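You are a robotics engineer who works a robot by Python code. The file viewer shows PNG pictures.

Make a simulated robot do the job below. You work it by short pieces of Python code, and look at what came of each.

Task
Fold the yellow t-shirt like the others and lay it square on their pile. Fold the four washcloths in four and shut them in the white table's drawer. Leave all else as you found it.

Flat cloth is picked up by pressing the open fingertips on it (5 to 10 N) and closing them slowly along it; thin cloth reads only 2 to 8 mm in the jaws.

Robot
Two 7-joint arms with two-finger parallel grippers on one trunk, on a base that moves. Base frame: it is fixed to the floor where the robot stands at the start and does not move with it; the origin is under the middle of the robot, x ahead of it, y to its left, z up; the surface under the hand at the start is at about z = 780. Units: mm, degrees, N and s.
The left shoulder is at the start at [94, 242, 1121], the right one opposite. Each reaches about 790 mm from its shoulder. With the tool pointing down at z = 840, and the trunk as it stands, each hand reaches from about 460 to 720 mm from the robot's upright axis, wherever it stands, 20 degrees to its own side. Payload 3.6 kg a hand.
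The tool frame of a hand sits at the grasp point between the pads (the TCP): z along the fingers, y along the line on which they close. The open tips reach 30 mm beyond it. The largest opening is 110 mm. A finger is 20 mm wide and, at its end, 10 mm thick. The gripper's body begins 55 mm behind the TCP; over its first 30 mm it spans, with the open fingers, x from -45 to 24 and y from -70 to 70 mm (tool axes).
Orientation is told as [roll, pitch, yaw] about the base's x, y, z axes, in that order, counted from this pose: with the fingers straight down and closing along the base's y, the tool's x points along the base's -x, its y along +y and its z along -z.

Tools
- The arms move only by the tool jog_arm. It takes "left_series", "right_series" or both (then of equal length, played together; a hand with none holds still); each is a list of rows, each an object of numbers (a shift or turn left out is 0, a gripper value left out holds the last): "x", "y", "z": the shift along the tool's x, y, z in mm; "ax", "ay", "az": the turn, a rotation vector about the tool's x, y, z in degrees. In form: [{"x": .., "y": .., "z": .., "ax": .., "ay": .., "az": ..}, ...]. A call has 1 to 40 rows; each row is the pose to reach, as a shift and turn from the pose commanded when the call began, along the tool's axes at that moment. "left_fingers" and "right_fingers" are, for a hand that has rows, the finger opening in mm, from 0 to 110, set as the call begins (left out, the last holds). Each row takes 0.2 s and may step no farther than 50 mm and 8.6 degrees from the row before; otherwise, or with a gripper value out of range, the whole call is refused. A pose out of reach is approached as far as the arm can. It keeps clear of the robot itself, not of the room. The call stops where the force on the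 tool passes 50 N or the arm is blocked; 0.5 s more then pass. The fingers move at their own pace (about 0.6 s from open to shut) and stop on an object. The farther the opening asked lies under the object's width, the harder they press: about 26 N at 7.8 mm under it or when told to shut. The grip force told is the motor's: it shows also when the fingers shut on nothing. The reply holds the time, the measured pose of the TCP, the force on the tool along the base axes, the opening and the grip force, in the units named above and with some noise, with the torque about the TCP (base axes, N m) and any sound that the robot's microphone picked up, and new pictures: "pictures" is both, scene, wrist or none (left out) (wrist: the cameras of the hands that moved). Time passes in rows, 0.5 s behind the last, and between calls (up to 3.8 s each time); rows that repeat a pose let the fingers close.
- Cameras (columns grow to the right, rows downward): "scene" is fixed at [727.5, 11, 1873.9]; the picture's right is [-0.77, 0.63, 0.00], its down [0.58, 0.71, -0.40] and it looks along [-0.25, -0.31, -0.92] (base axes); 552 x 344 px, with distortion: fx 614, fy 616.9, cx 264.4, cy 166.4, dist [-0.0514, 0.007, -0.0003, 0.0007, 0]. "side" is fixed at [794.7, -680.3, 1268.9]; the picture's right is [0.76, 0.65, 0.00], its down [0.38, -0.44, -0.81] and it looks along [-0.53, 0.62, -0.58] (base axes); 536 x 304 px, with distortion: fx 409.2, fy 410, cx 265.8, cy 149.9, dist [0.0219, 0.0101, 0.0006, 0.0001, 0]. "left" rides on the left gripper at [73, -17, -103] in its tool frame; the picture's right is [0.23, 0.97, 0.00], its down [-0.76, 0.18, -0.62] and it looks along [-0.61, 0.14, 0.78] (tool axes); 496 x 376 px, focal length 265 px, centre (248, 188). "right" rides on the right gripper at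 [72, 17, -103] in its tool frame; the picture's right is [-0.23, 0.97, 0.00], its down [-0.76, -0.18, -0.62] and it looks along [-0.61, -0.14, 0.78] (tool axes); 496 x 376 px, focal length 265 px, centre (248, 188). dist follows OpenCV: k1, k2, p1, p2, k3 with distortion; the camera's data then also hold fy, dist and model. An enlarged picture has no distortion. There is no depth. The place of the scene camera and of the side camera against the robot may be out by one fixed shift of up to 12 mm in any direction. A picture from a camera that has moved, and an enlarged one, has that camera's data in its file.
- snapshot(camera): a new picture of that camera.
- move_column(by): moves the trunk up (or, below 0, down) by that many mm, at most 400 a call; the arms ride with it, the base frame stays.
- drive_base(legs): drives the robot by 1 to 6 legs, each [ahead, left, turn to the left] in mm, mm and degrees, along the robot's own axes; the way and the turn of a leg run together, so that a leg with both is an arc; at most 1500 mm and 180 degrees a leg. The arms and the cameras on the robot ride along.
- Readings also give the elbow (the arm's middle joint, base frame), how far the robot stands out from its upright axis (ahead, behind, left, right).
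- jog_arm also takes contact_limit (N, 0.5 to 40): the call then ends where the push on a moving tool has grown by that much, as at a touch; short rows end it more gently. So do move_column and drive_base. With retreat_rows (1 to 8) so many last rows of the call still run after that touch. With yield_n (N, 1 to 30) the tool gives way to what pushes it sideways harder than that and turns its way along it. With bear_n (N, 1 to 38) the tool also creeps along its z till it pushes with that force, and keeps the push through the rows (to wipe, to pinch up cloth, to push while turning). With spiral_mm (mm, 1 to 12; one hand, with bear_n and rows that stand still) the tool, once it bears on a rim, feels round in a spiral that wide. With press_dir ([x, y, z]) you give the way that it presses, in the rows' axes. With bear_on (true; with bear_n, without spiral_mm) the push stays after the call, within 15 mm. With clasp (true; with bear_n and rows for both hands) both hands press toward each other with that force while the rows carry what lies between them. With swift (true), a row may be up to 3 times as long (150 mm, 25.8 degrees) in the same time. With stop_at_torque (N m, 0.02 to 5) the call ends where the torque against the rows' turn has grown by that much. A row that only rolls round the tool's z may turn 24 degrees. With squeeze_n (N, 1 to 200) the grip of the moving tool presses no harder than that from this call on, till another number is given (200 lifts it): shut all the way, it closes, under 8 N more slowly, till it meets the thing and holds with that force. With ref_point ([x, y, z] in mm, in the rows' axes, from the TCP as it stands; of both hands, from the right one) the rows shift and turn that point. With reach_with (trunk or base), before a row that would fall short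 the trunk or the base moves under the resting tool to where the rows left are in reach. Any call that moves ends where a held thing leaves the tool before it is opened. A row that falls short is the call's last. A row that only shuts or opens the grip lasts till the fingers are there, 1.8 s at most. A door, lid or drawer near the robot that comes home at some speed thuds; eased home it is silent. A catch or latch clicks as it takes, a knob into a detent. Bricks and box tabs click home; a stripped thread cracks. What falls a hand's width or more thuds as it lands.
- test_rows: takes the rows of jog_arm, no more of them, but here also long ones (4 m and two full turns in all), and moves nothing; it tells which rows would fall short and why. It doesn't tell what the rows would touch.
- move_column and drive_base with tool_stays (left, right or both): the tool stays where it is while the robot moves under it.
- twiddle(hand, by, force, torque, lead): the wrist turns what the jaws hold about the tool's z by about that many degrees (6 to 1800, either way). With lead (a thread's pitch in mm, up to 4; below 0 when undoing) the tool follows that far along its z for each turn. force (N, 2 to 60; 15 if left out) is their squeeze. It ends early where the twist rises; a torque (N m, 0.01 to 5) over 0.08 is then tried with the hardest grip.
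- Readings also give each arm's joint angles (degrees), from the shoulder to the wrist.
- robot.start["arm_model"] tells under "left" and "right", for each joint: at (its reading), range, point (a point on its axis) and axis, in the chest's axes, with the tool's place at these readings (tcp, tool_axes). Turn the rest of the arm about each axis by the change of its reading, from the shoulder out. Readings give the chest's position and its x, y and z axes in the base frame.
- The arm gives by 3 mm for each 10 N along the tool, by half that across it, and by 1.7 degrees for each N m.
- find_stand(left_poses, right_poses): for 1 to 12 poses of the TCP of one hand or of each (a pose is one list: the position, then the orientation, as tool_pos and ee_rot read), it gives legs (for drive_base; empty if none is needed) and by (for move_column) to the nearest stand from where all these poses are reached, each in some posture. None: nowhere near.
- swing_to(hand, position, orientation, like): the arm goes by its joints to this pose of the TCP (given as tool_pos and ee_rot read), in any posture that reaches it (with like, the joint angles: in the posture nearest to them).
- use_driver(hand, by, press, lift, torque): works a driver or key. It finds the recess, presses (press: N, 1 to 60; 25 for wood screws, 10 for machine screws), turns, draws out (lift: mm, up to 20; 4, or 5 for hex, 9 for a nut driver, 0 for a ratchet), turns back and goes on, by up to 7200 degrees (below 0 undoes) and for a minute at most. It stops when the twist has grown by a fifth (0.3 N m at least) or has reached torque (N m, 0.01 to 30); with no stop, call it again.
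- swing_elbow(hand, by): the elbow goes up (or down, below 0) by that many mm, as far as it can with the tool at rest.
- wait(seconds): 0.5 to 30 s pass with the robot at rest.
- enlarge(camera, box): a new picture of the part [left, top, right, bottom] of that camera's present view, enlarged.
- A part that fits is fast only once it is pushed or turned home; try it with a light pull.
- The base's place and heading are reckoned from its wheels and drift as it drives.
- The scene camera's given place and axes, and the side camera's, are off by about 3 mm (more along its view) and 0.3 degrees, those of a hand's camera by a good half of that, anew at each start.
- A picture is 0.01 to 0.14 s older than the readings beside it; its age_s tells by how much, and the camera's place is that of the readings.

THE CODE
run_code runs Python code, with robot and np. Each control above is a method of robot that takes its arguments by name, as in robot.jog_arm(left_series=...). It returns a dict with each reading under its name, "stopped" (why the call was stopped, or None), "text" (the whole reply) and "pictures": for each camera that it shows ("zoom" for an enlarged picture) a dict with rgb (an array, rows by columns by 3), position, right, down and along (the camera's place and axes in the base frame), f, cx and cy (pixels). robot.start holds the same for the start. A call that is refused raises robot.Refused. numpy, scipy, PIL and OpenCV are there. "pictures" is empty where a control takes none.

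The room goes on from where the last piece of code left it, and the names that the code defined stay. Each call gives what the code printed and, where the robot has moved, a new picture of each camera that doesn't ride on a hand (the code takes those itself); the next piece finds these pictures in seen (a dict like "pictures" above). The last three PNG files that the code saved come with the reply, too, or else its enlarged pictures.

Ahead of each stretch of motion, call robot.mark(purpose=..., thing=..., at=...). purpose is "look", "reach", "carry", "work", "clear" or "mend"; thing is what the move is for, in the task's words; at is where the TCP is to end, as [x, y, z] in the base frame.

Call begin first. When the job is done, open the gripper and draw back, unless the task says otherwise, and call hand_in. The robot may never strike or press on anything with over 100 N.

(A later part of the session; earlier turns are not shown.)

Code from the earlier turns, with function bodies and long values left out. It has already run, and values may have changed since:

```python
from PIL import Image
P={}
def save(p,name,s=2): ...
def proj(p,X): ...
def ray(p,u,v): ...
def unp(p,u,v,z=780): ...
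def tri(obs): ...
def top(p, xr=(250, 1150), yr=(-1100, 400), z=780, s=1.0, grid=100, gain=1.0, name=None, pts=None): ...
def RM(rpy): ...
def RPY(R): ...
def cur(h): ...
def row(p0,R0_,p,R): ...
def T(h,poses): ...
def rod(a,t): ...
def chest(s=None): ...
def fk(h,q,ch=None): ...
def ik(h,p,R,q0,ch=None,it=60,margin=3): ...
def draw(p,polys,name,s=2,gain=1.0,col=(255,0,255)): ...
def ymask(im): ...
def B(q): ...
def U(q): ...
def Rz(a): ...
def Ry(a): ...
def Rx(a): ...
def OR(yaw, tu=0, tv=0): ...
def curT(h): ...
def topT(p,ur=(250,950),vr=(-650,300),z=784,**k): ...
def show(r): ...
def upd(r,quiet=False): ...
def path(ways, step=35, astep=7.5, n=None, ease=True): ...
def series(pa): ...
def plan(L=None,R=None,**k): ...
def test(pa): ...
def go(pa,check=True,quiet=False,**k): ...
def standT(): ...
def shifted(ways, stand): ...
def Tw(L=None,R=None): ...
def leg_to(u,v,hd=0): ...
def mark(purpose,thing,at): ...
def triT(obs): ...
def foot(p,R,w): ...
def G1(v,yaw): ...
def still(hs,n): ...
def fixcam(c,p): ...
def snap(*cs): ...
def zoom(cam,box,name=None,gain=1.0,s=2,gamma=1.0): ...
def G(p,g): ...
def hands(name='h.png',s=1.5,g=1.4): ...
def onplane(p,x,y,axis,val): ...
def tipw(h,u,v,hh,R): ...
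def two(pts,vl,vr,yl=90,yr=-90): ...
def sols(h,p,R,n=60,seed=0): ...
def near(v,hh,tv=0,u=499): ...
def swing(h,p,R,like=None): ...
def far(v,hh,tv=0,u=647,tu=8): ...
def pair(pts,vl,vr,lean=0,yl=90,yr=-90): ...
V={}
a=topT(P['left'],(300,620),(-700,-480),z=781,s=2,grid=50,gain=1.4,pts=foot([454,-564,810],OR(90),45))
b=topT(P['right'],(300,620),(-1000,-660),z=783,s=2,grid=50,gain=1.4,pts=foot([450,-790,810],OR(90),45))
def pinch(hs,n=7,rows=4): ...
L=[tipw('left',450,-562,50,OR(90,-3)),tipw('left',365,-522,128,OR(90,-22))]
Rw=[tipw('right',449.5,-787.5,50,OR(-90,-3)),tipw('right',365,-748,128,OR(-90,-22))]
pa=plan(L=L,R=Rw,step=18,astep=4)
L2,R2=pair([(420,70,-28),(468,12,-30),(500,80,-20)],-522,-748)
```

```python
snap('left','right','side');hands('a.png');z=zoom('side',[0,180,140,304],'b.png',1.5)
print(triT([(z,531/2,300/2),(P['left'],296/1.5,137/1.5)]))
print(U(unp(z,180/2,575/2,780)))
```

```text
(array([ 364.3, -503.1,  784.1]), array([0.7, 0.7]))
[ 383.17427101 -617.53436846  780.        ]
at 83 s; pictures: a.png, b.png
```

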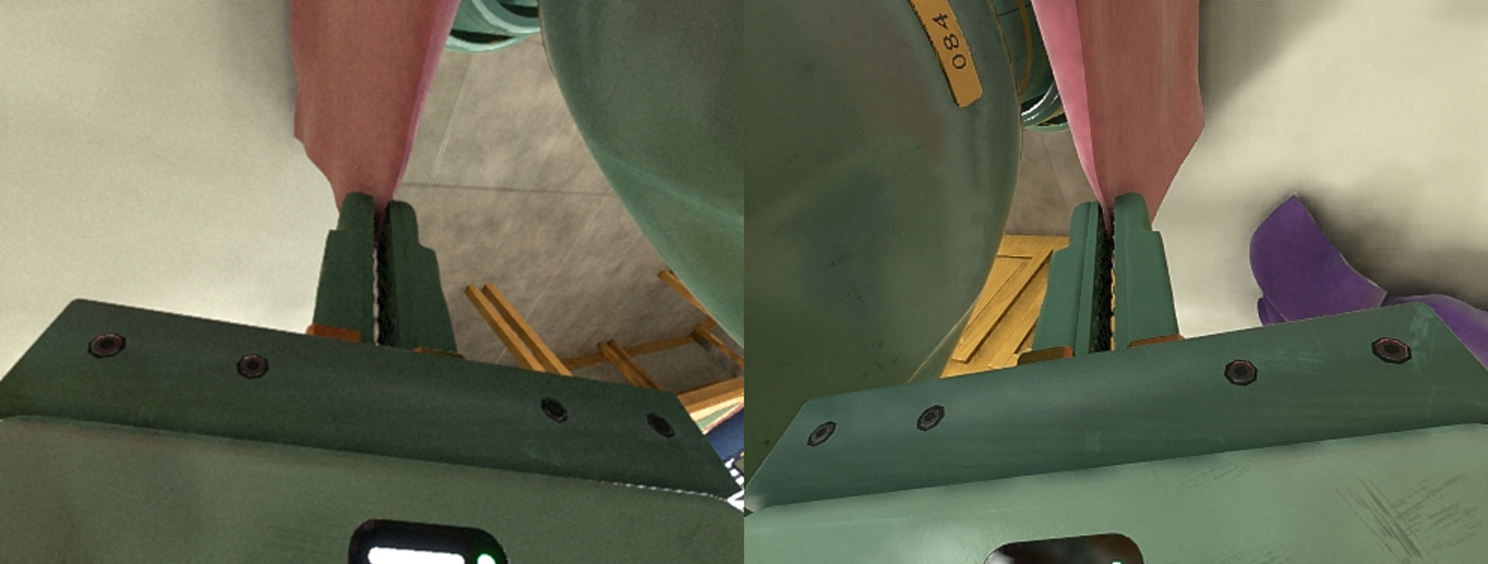

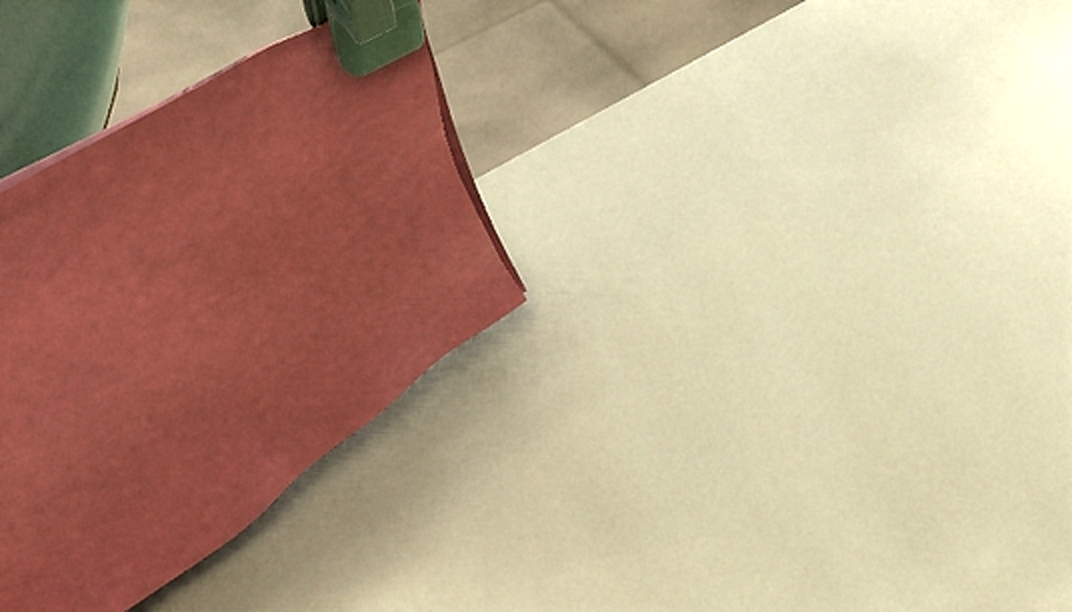

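```python
L,Rw=pair([(372,139,-24),(402,118,-27),(448,68,-30),(490,11,-32)],-522,-748)
pa=plan(L=L,R=Rw,step=13,astep=4)
mark('work','pink washcloth',L[-1][0])
r=go(pa)
snap('left','right','side');hands('a.png');z=zoom('side',[0,180,160,304],'b.png',1.5)
```

```text
t 86.2 stopped: None
  left uvz [ 505.1 -521.9  815.7] rpy [31.9, 0.0, 86.5] F [-0.4, -0.2, 0.4] w 4.3 g 26.1 q [83, 35, -91, 95, -119, 118, -70]
  right uvz [ 505.3 -747.7  818.6] rpy [-31.7, 0.1, -93.3] F [0.3, 0.6, 0.2] w 4.3 g 25.8 q [106, 13, -123, 88, -76, 85, -56]
   left joints allow a turn about the tool's z of : [100.0, -270.0]
   right joints allow a turn about the tool's z of : [240.0, -110.0]
at 86 s; pictures: scene, side, a.png, b.png
```

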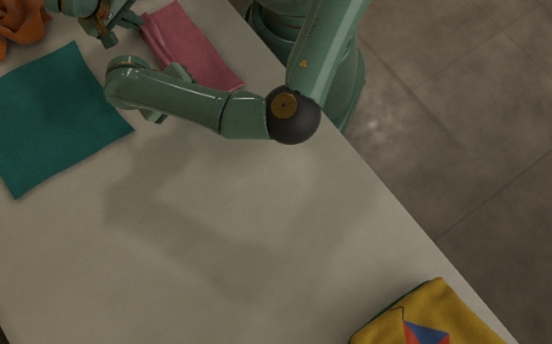

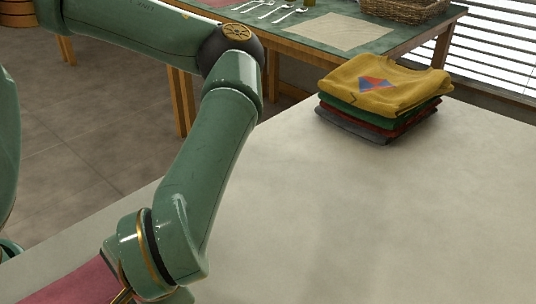

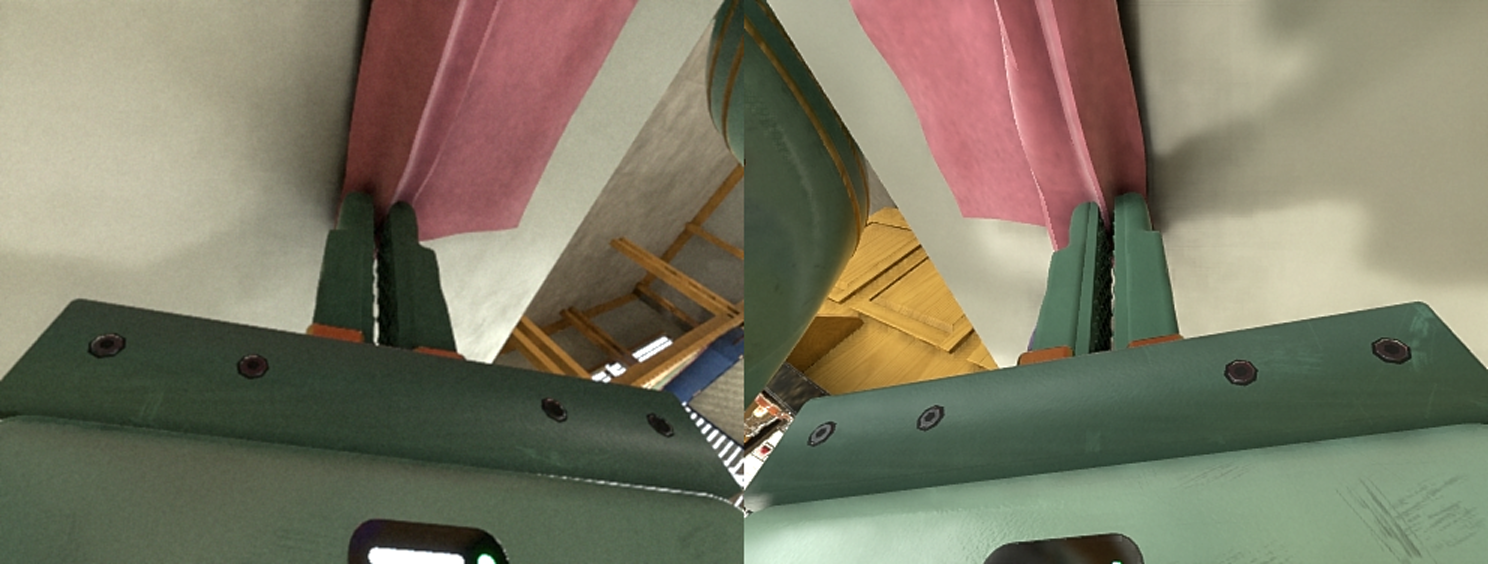

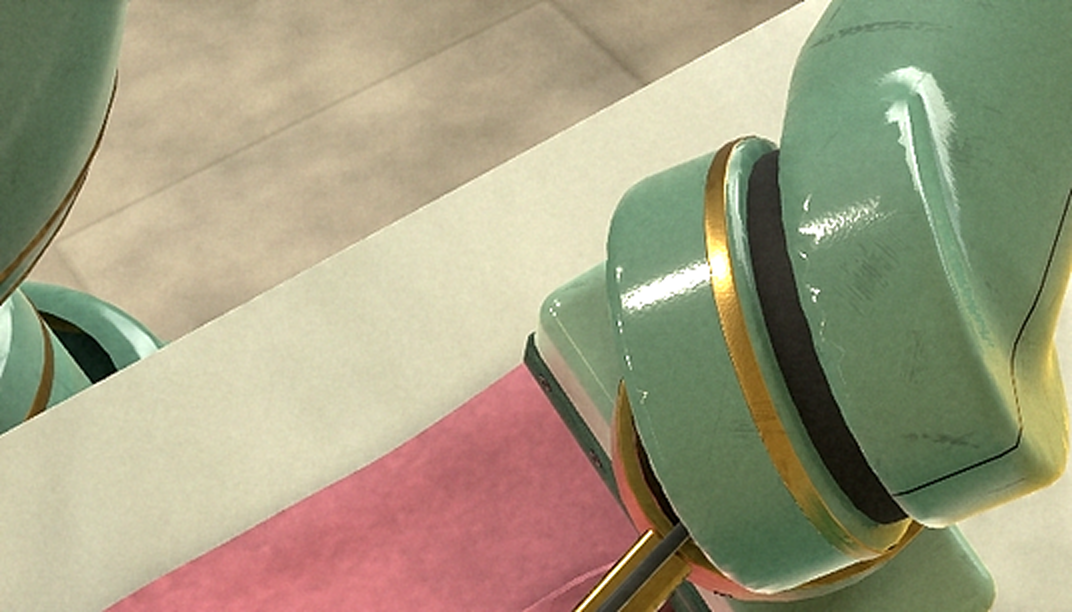

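```python
snap('left','right','scene')
topT(P['scene'],(300,620),(-830,-470),z=785,s=2.5,grid=50,gain=1.7,name='a.png')
a=topT(P['left'],(330,560),(-660,-470),z=785,s=2.8,grid=50,gain=1.4)
b=topT(P['right'],(330,560),(-800,-610),z=785,s=2.8,grid=50,gain=1.4)
Image.fromarray(np.hstack([a,b])).save('b.png')
z=zoom('scene',[120,0,260,100],'c.png',1.8)
```

```text
at 86 s; pictures: a.png, b.png, c.png
```

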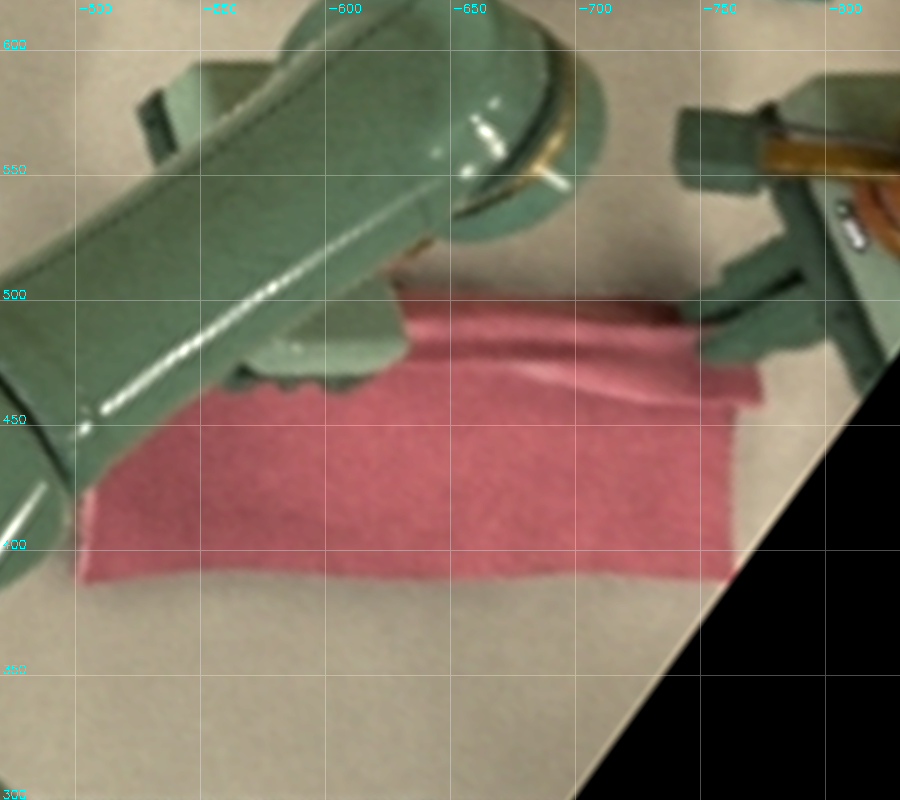

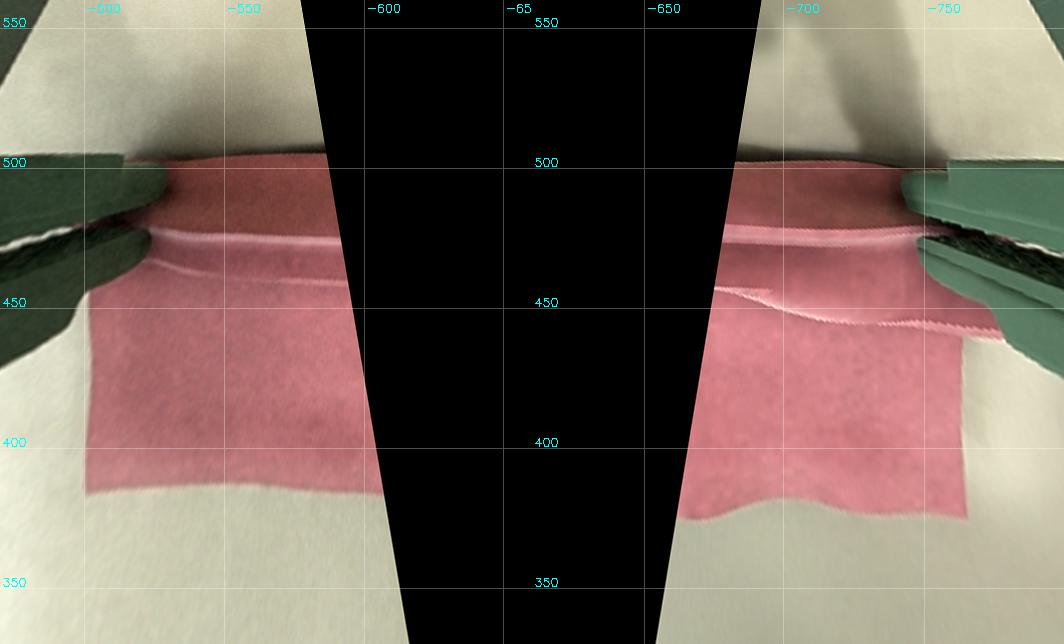

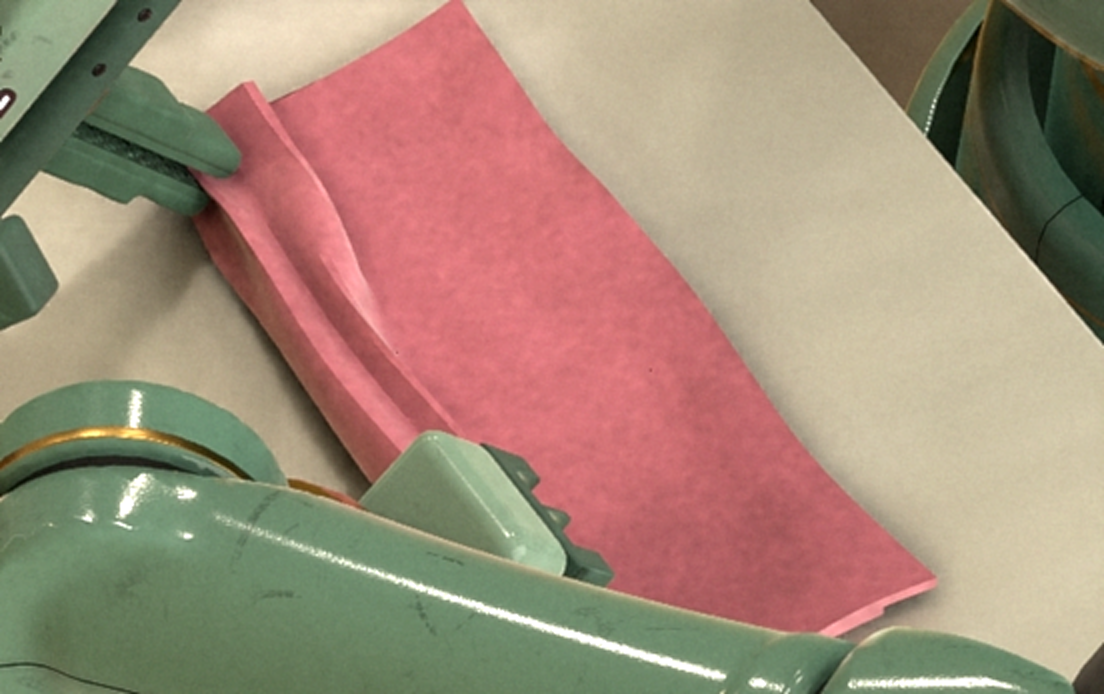

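```python
L,Rw=pair([(505,15,-32),(520,11,-32)],-522,-748)
pa=plan(L=L,R=Rw,step=10,astep=4)
mark('work','pink washcloth',L[-1][0])
r=go(pa)
snap('left','right','scene')
topT(P['scene'],(300,620),(-830,-470),z=785,s=2.5,grid=50,gain=1.7,name='a.png')
hands('b.png')
z=zoom('scene',[120,0,260,100],'c.png',1.8)
```

```text
t 87.5 stopped: None
  left uvz [ 536.5 -521.9  816.1] rpy [32.1, 0.4, 86.6] F [-0.4, -0.2, 0.3] w 4.3 g 25.8 q [86, 32, -92, 86, -118, 120, -76]
  right uvz [ 536.1 -748.1  818.4] rpy [-32.4, 0.0, -93.8] F [0.2, 0.6, 0.4] w 4.3 g 25.9 q [105, 10, -124, 78, -76, 90, -64]
   left joints allow a turn about the tool's z of : [100.0, -270.0]
   right joints allow a turn about the tool's z of : [240.0, -110.0]
at 87 s; pictures: scene, side, a.png, b.png, c.png
```

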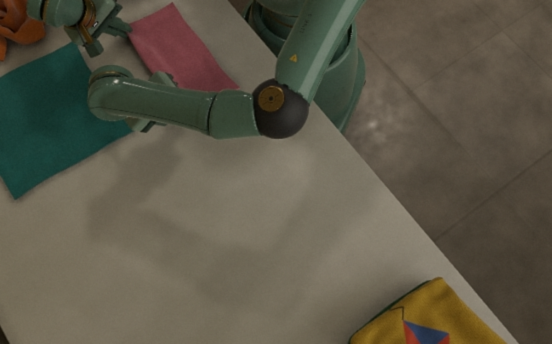

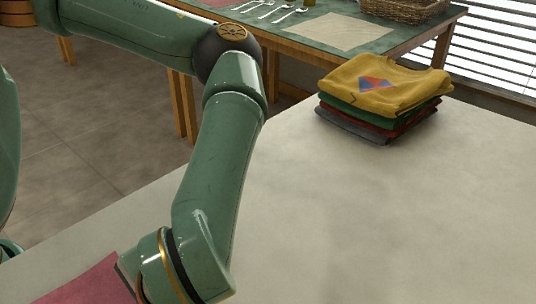

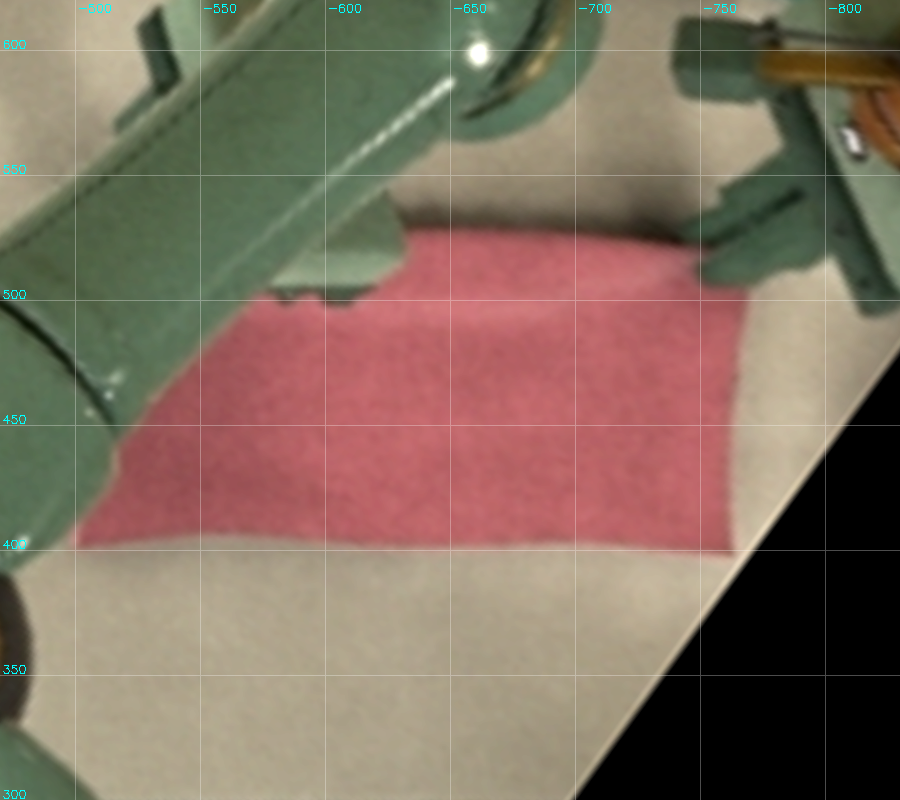

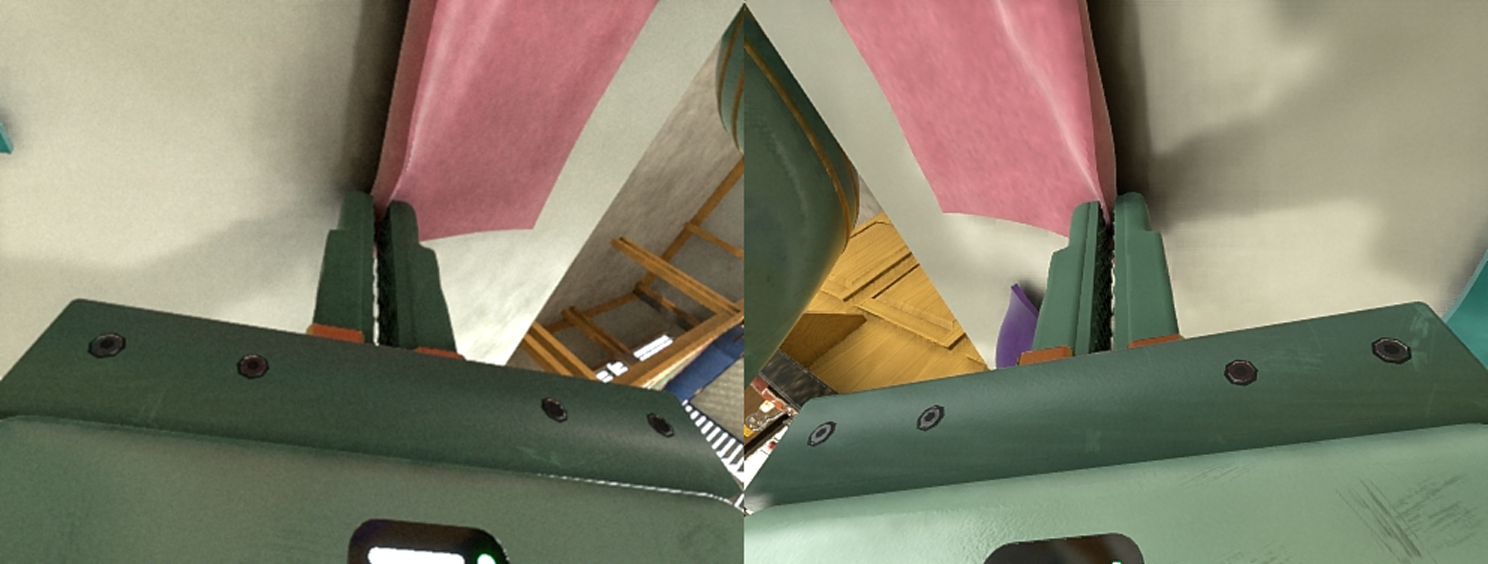

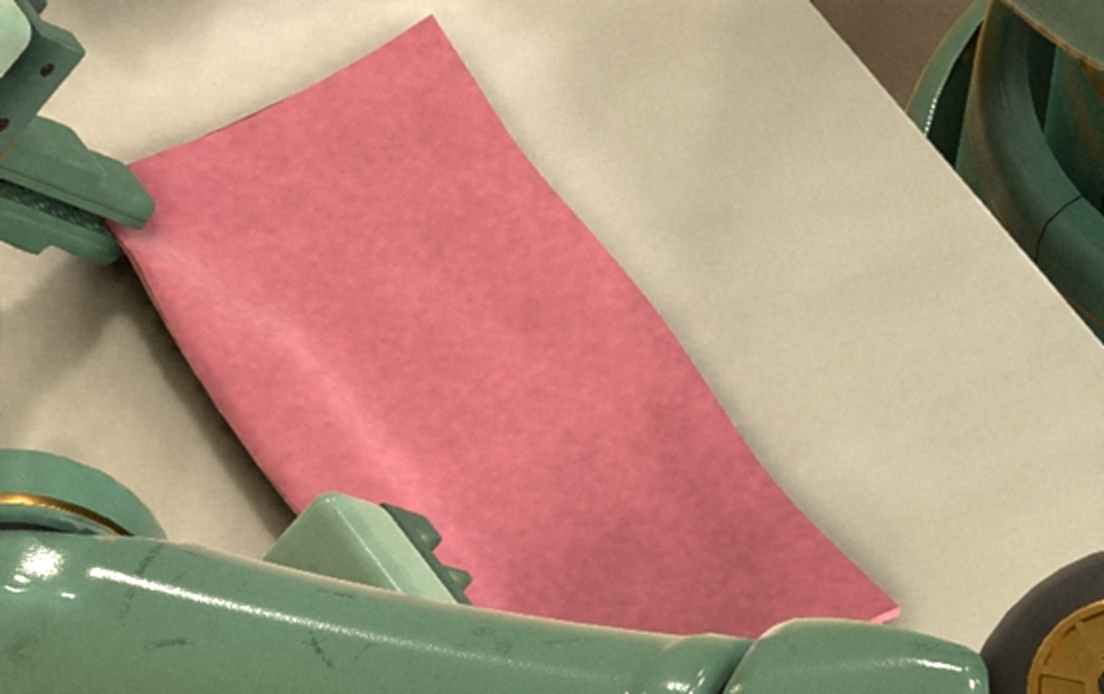

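```python
def relpath(L=None,R=None,up=3,**k):
    pa=plan(L=L,R=R,**k)
    for h in pa: pa[h]=[(curT(h)[0]+[0,0,up],curT(h)[1])]+pa[h]
    return pa
L=[(curT('left')[0]+[2,0,6],curT('left')[1]),tipw('left',545,-524,45,OR(90,-24)),tipw('left',660,-545,75,OR(90,-8)),tipw('left',754,-566,50,OR(90))]
Rw=[(curT('right')[0]+[2,0,6],curT('right')[1]),tipw('right',545,-750,45,OR(-90,-24)),tipw('right',660,-772,75,OR(-90,-8)),tipw('right',752,-793,50,OR(-90))]
pa=relpath(L,Rw,step=32);print(test(pa))
pa1={h:pa[h][:4] for h in pa};pa2={h:pa[h][4:] for h in pa}
mark('clear','pink washcloth',pa1['left'][-1][0])
go(pa1,left_fingers=20,right_fingers=20,quiet=True)
mark('reach','teal washcloth',L[-1][0])
go(pa2,left_fingers=45,right_fingers=45)
snap('left','right','scene','side')
a=topT(P['left'],(600,920),(-700,-480),z=781,s=2,grid=50,gain=1.4,pts=foot([754,-566,810],OR(90),45))
b=topT(P['right'],(600,920),(-1000,-660),z=783,s=2,grid=50,gain=1.4,pts=foot([752,-793,810],OR(90),45))
Image.fromarray(np.hstack([a,b])).save('c.png')
z=zoom('scene',[120,0,260,100],'a.png',1.8)
```

```text
every row is in reach
t 90.5 stopped: None
  left uvz [ 753.1 -565.9  860.7] rpy [0.0, 0.0, 86.4] F [0.0, 0.2, 0.0] w 45.4 g 0.1 q [95, 7, -90, 41, -125, 101, -88]
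  right uvz [ 751.6 -794.7  862.6] rpy [0.2, 0.2, -93.8] F [-0.1, 0.2, -0.2] w 45.4 g 0.1 q [107, 4, -125, 43, -84, 84, -81]
   left joints allow a turn about the tool's z of : [80.0, -270.0]
   right joints allow a turn about the tool's z of : [250.0, -90.0]
at 90 s; pictures: scene, side, c.png, a.png
```

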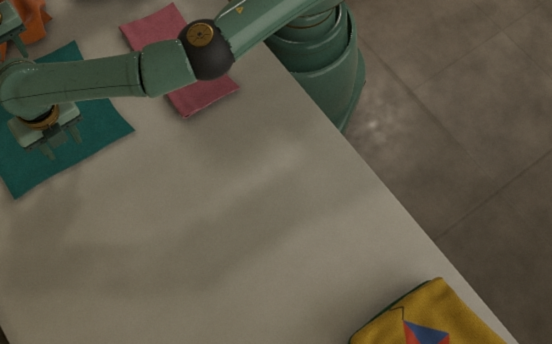

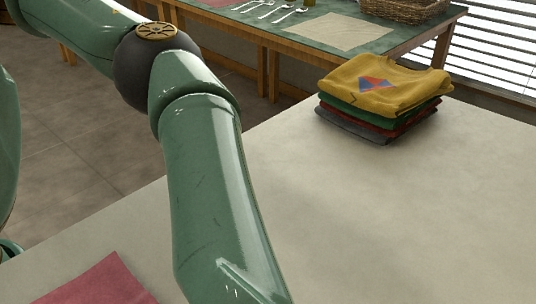

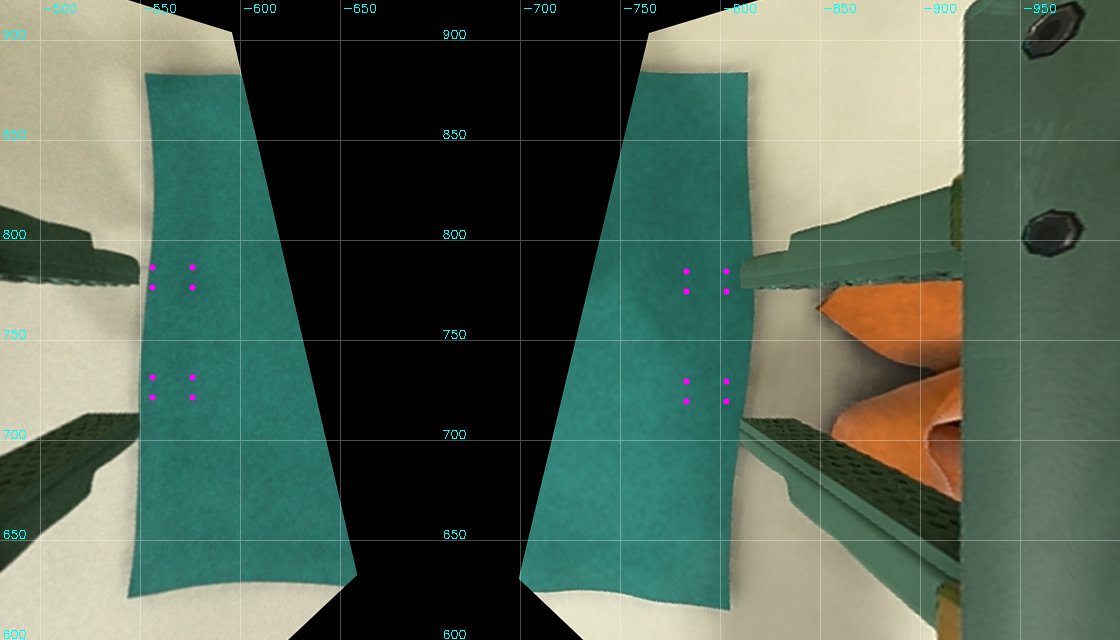

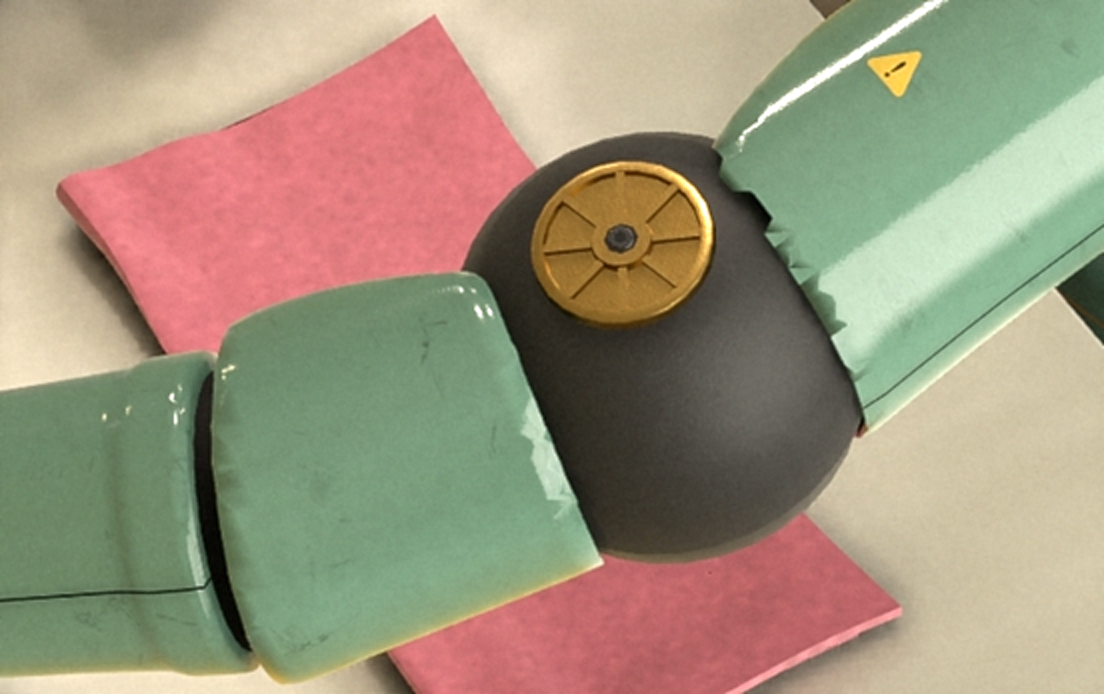

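```python
L=[tipw('left',754,-569,4,OR(90))];Rw=[tipw('right',752,-797,4,OR(-90))]
mark('reach','teal washcloth',L[-1][0])
go(plan(L=L,R=Rw,step=22),quiet=True)
mark('work','teal washcloth',L[-1][0])
r=pinch(['left','right'])
if min(r['left_gripper_width'],r['right_gripper_width'])>2.5:
    L=[tipw('left',753,-565,60,OR(90,3)),tipw('left',722,-525,146,OR(90,16))]
    Rw=[tipw('right',751.5,-793,60,OR(-90,3)),tipw('right',722,-753.5,146,OR(-90,16))]
    mark('work','teal washcloth',L[-1][0])
    r=go(plan(L=L,R=Rw,step=18,astep=4),squeeze_n=200)
snap('left','right','scene');hands('a.png')
```

```text
pressed [('left', [754.6, -568.9, 809.8], [0.3, 0.8, 6.1]), ('right', [752.0, -796.3, 813.2], [-0.9, 0.1, 7.3])]
t 95.2 stopped: None
  left uvz [ 754.5 -569.3  809.7] rpy [0.1, -0.1, 86.4] F [-0.9, 0.2, 7.4] w 4.3 g 25.8 q [90, 2, -90, 30, -124, 95, -91]
  right uvz [ 751.7 -796.2  813.2] rpy [0.3, -0.1, -93.5] F [-0.6, 1.1, 7.1] w 4.7 g 19.0 q [100, 2, -125, 36, -84, 81, -82]
   left_mean force : [-0.46, -0.12, 6.91]
   right_mean force : [-0.42, 1.15, 7.01]
   left joints allow a turn about the tool's z of : [80.0, -270.0]
   right joints allow a turn about the tool's z of : [250.0, -90.0]
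t 97.6 stopped: None
  left uvz [ 712.7 -524.9  951.8] rpy [-16.1, 0.0, 86.5] F [0.0, -1.1, -0.2] w 4.3 g 26.3 q [103, 31, -90, 86, -132, 98, -65]
  right uvz [ 714.9 -753.8  954.4] rpy [15.6, 0.1, -93.6] F [0.1, 1.3, -0.5] w 4.3 g 17.9 q [124, 11, -123, 78, -95, 72, -49]
   left joints allow a turn about the tool's z of : [110.0, -250.0]
   right joints allow a turn about the tool's z of : [220.0, -120.0]
at 98 s; pictures: scene, side, a.png
```

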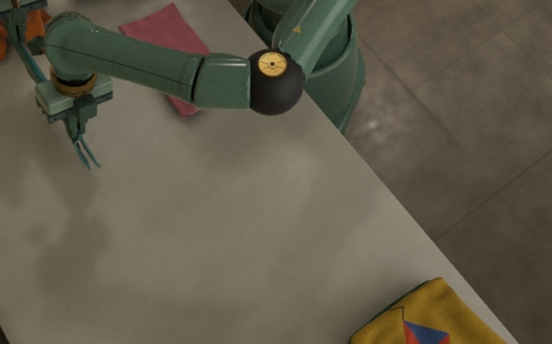

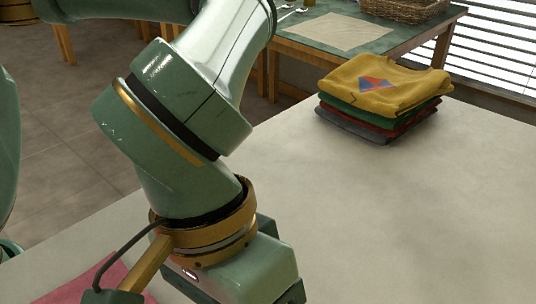

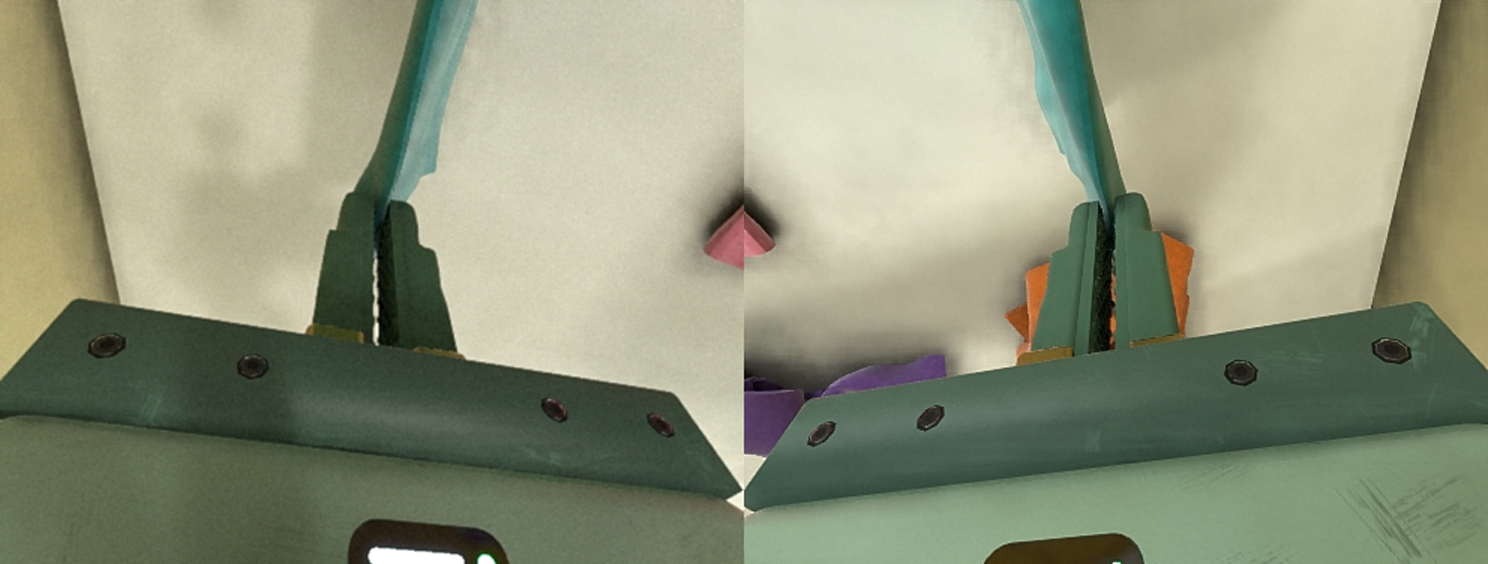

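```python
L,Rw=pair([(700,122,20),(642,64,26),(594,19,30),(562,11,32)],-525,-753.5)
pa=plan(L=L,R=Rw,step=13,astep=4)
mark('work','teal washcloth',L[-1][0])
r=go(pa)
snap('left','right','scene');hands('a.png')
z=zoom('scene',[20,20,200,180],'b.png',1.8)
```

```text
t 101.9 stopped: None
  left uvz [ 548.  -525.   816.2] rpy [-31.8, -0.2, 86.5] F [0.0, -0.3, 0.1] w 4.3 g 25.8 q [122, 22, -147, 130, -164, 67, 23]
  right uvz [ 545.9 -753.9  819.5] rpy [32.1, 0.0, -93.4] F [0.7, 0.5, -0.3] w 4.3 g 18.3 q [118, 7, -136, 123, -154, 74, 23]
   left joints allow a turn about the tool's z of : [0.0, 0.0]
   right joints allow a turn about the tool's z of : [170.0, -210.0]
at 102 s; pictures: scene, side, a.png, b.png
```

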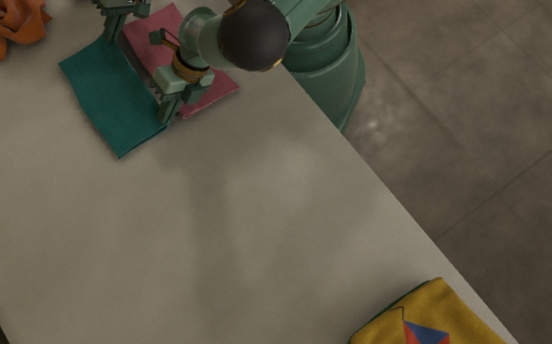

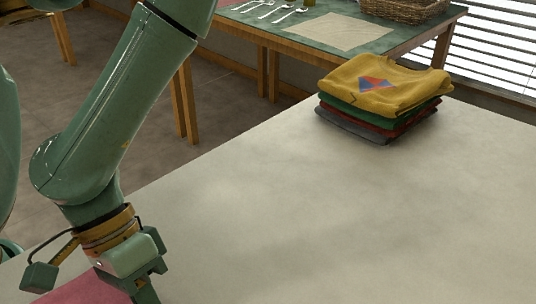

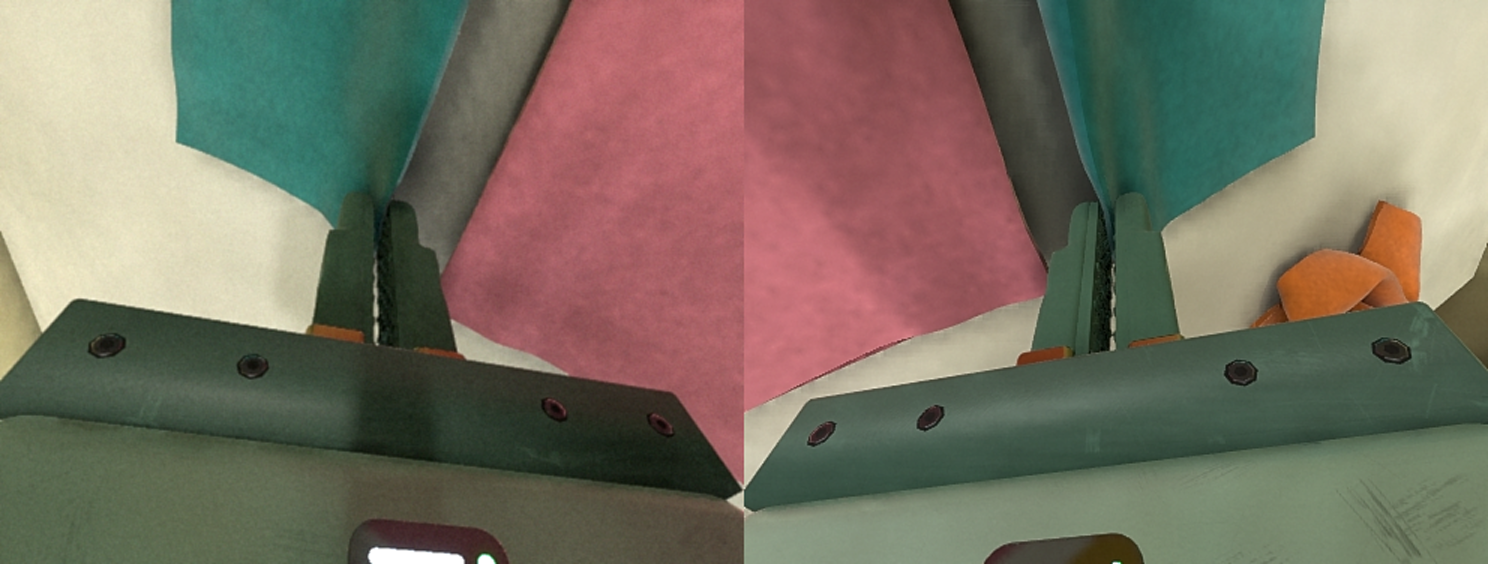

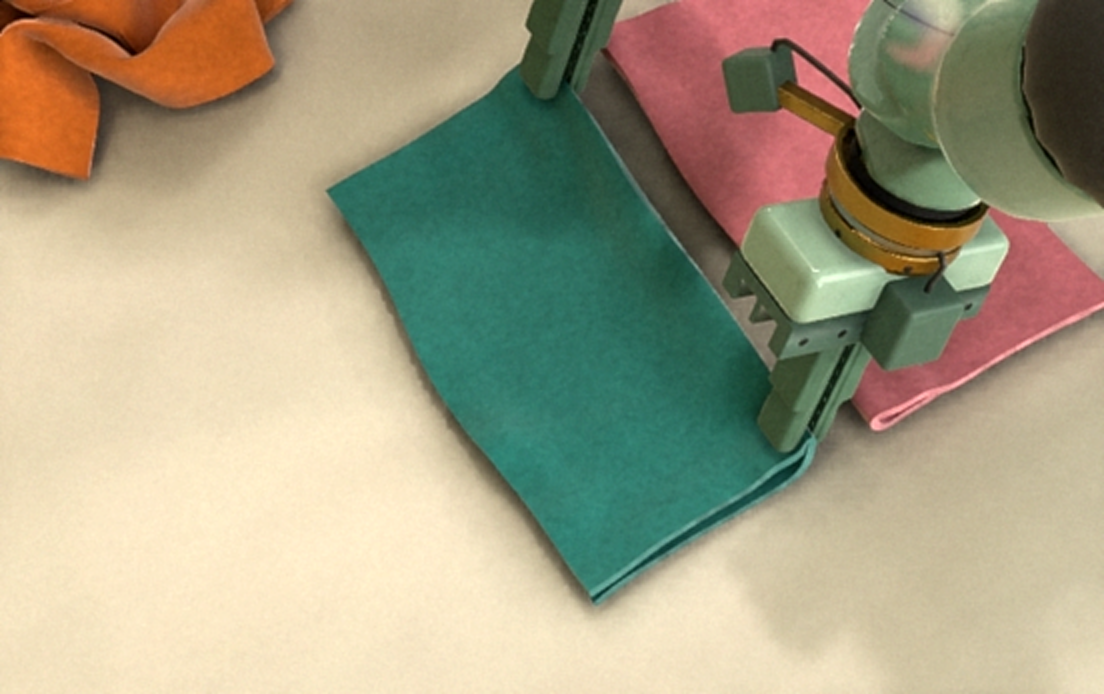

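```python
L=[(curT('left')[0]+[1,0,7],OR(90,31)),tipw('left',556,-525,45,OR(90,22)),tipw('left',600,-600,150,OR(70,5))]
Rw=[(curT('right')[0]+[0,0,7],OR(-90,31)),tipw('right',552,-754,45,OR(-90,22)),tipw('right',610,-870,170,OR(-90,0))]
pa=relpath(L,Rw,step=32);print(test(pa))
mark('clear','teal washcloth',Rw[-1][0])
go(pa,left_fingers=20,right_fingers=20)
snap('left','right','scene');save(G(P['right'],1.3),'a.png');V['R4']=P['right']
topT(P['right'],(330,880),(-1120,-760),z=790,s=2.0,grid=50,gain=1.4,name='b.png');
```

```text
every row is in reach
t 104.6 stopped: None
  left uvz [ 594.6 -600.1  959.7] rpy [-5.1, -1.6, 66.7] F [0.0, -0.1, -0.2] w 20.2 g 0.1 q [132, 20, -123, 103, -91, 74, -60]
  right uvz [ 610.2 -869.9  982.1] rpy [0.1, 0.1, -93.8] F [-0.2, 0.3, -0.1] w 20.5 g 0.0 q [137, 32, -129, 102, -87, 81, -58]
   left joints allow a turn about the tool's z of : [110.0, -230.0]
   right joints allow a turn about the tool's z of : [230.0, -110.0]
at 105 s; pictures: scene, side, a.png, b.png
```

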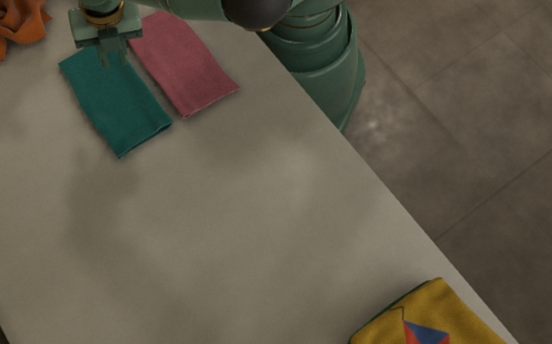

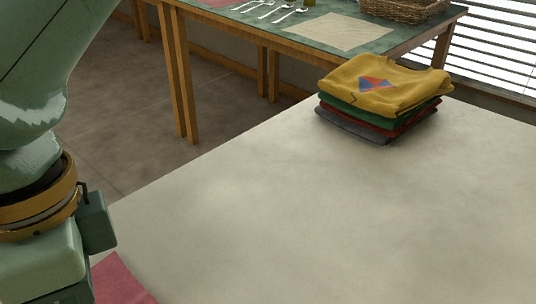

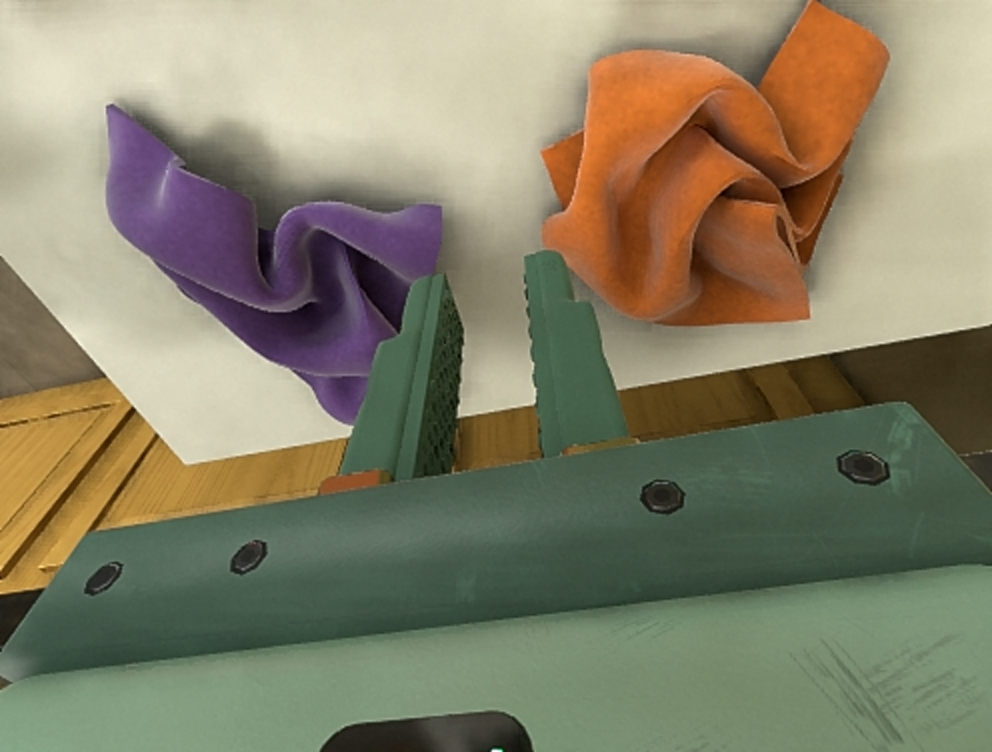

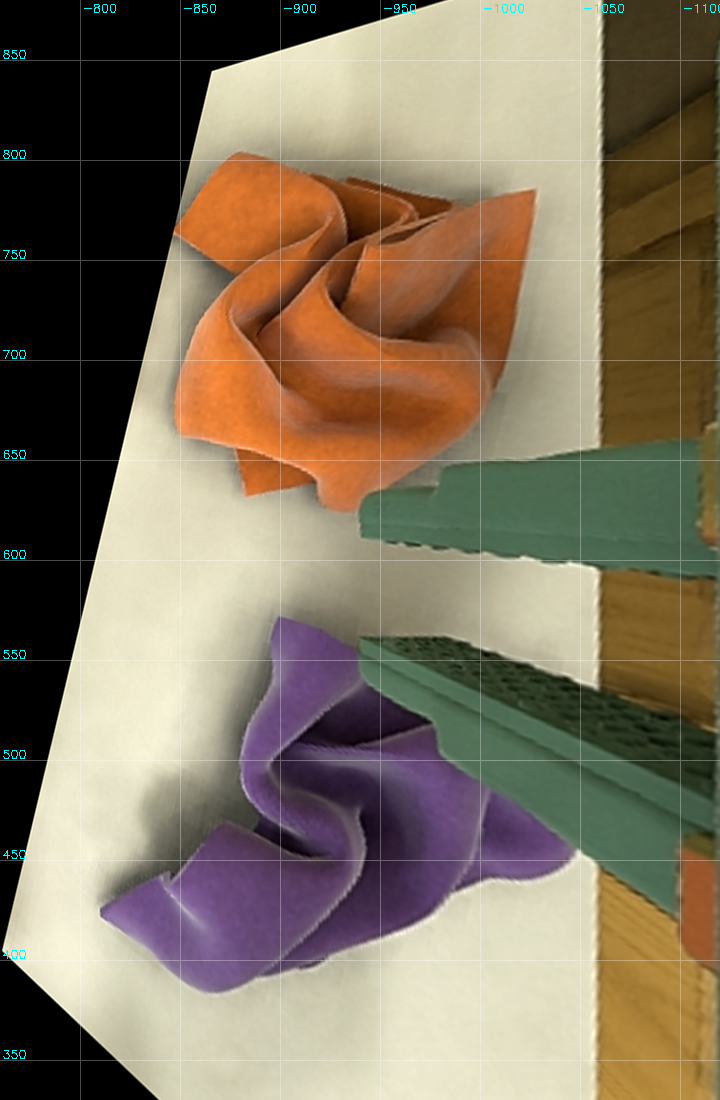

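```python
V['oR4']=zoom('right',[250,0,470,170],'a.png',1.5,s=2.4)
V['pR4']=zoom('right',[30,40,250,220],'b.png',2.0,s=2.4)
V['oS']=zoom('scene',[0,0,90,70],'c.png',1.8)
```

```text
at 105 s; pictures: a.png, b.png, c.png
```

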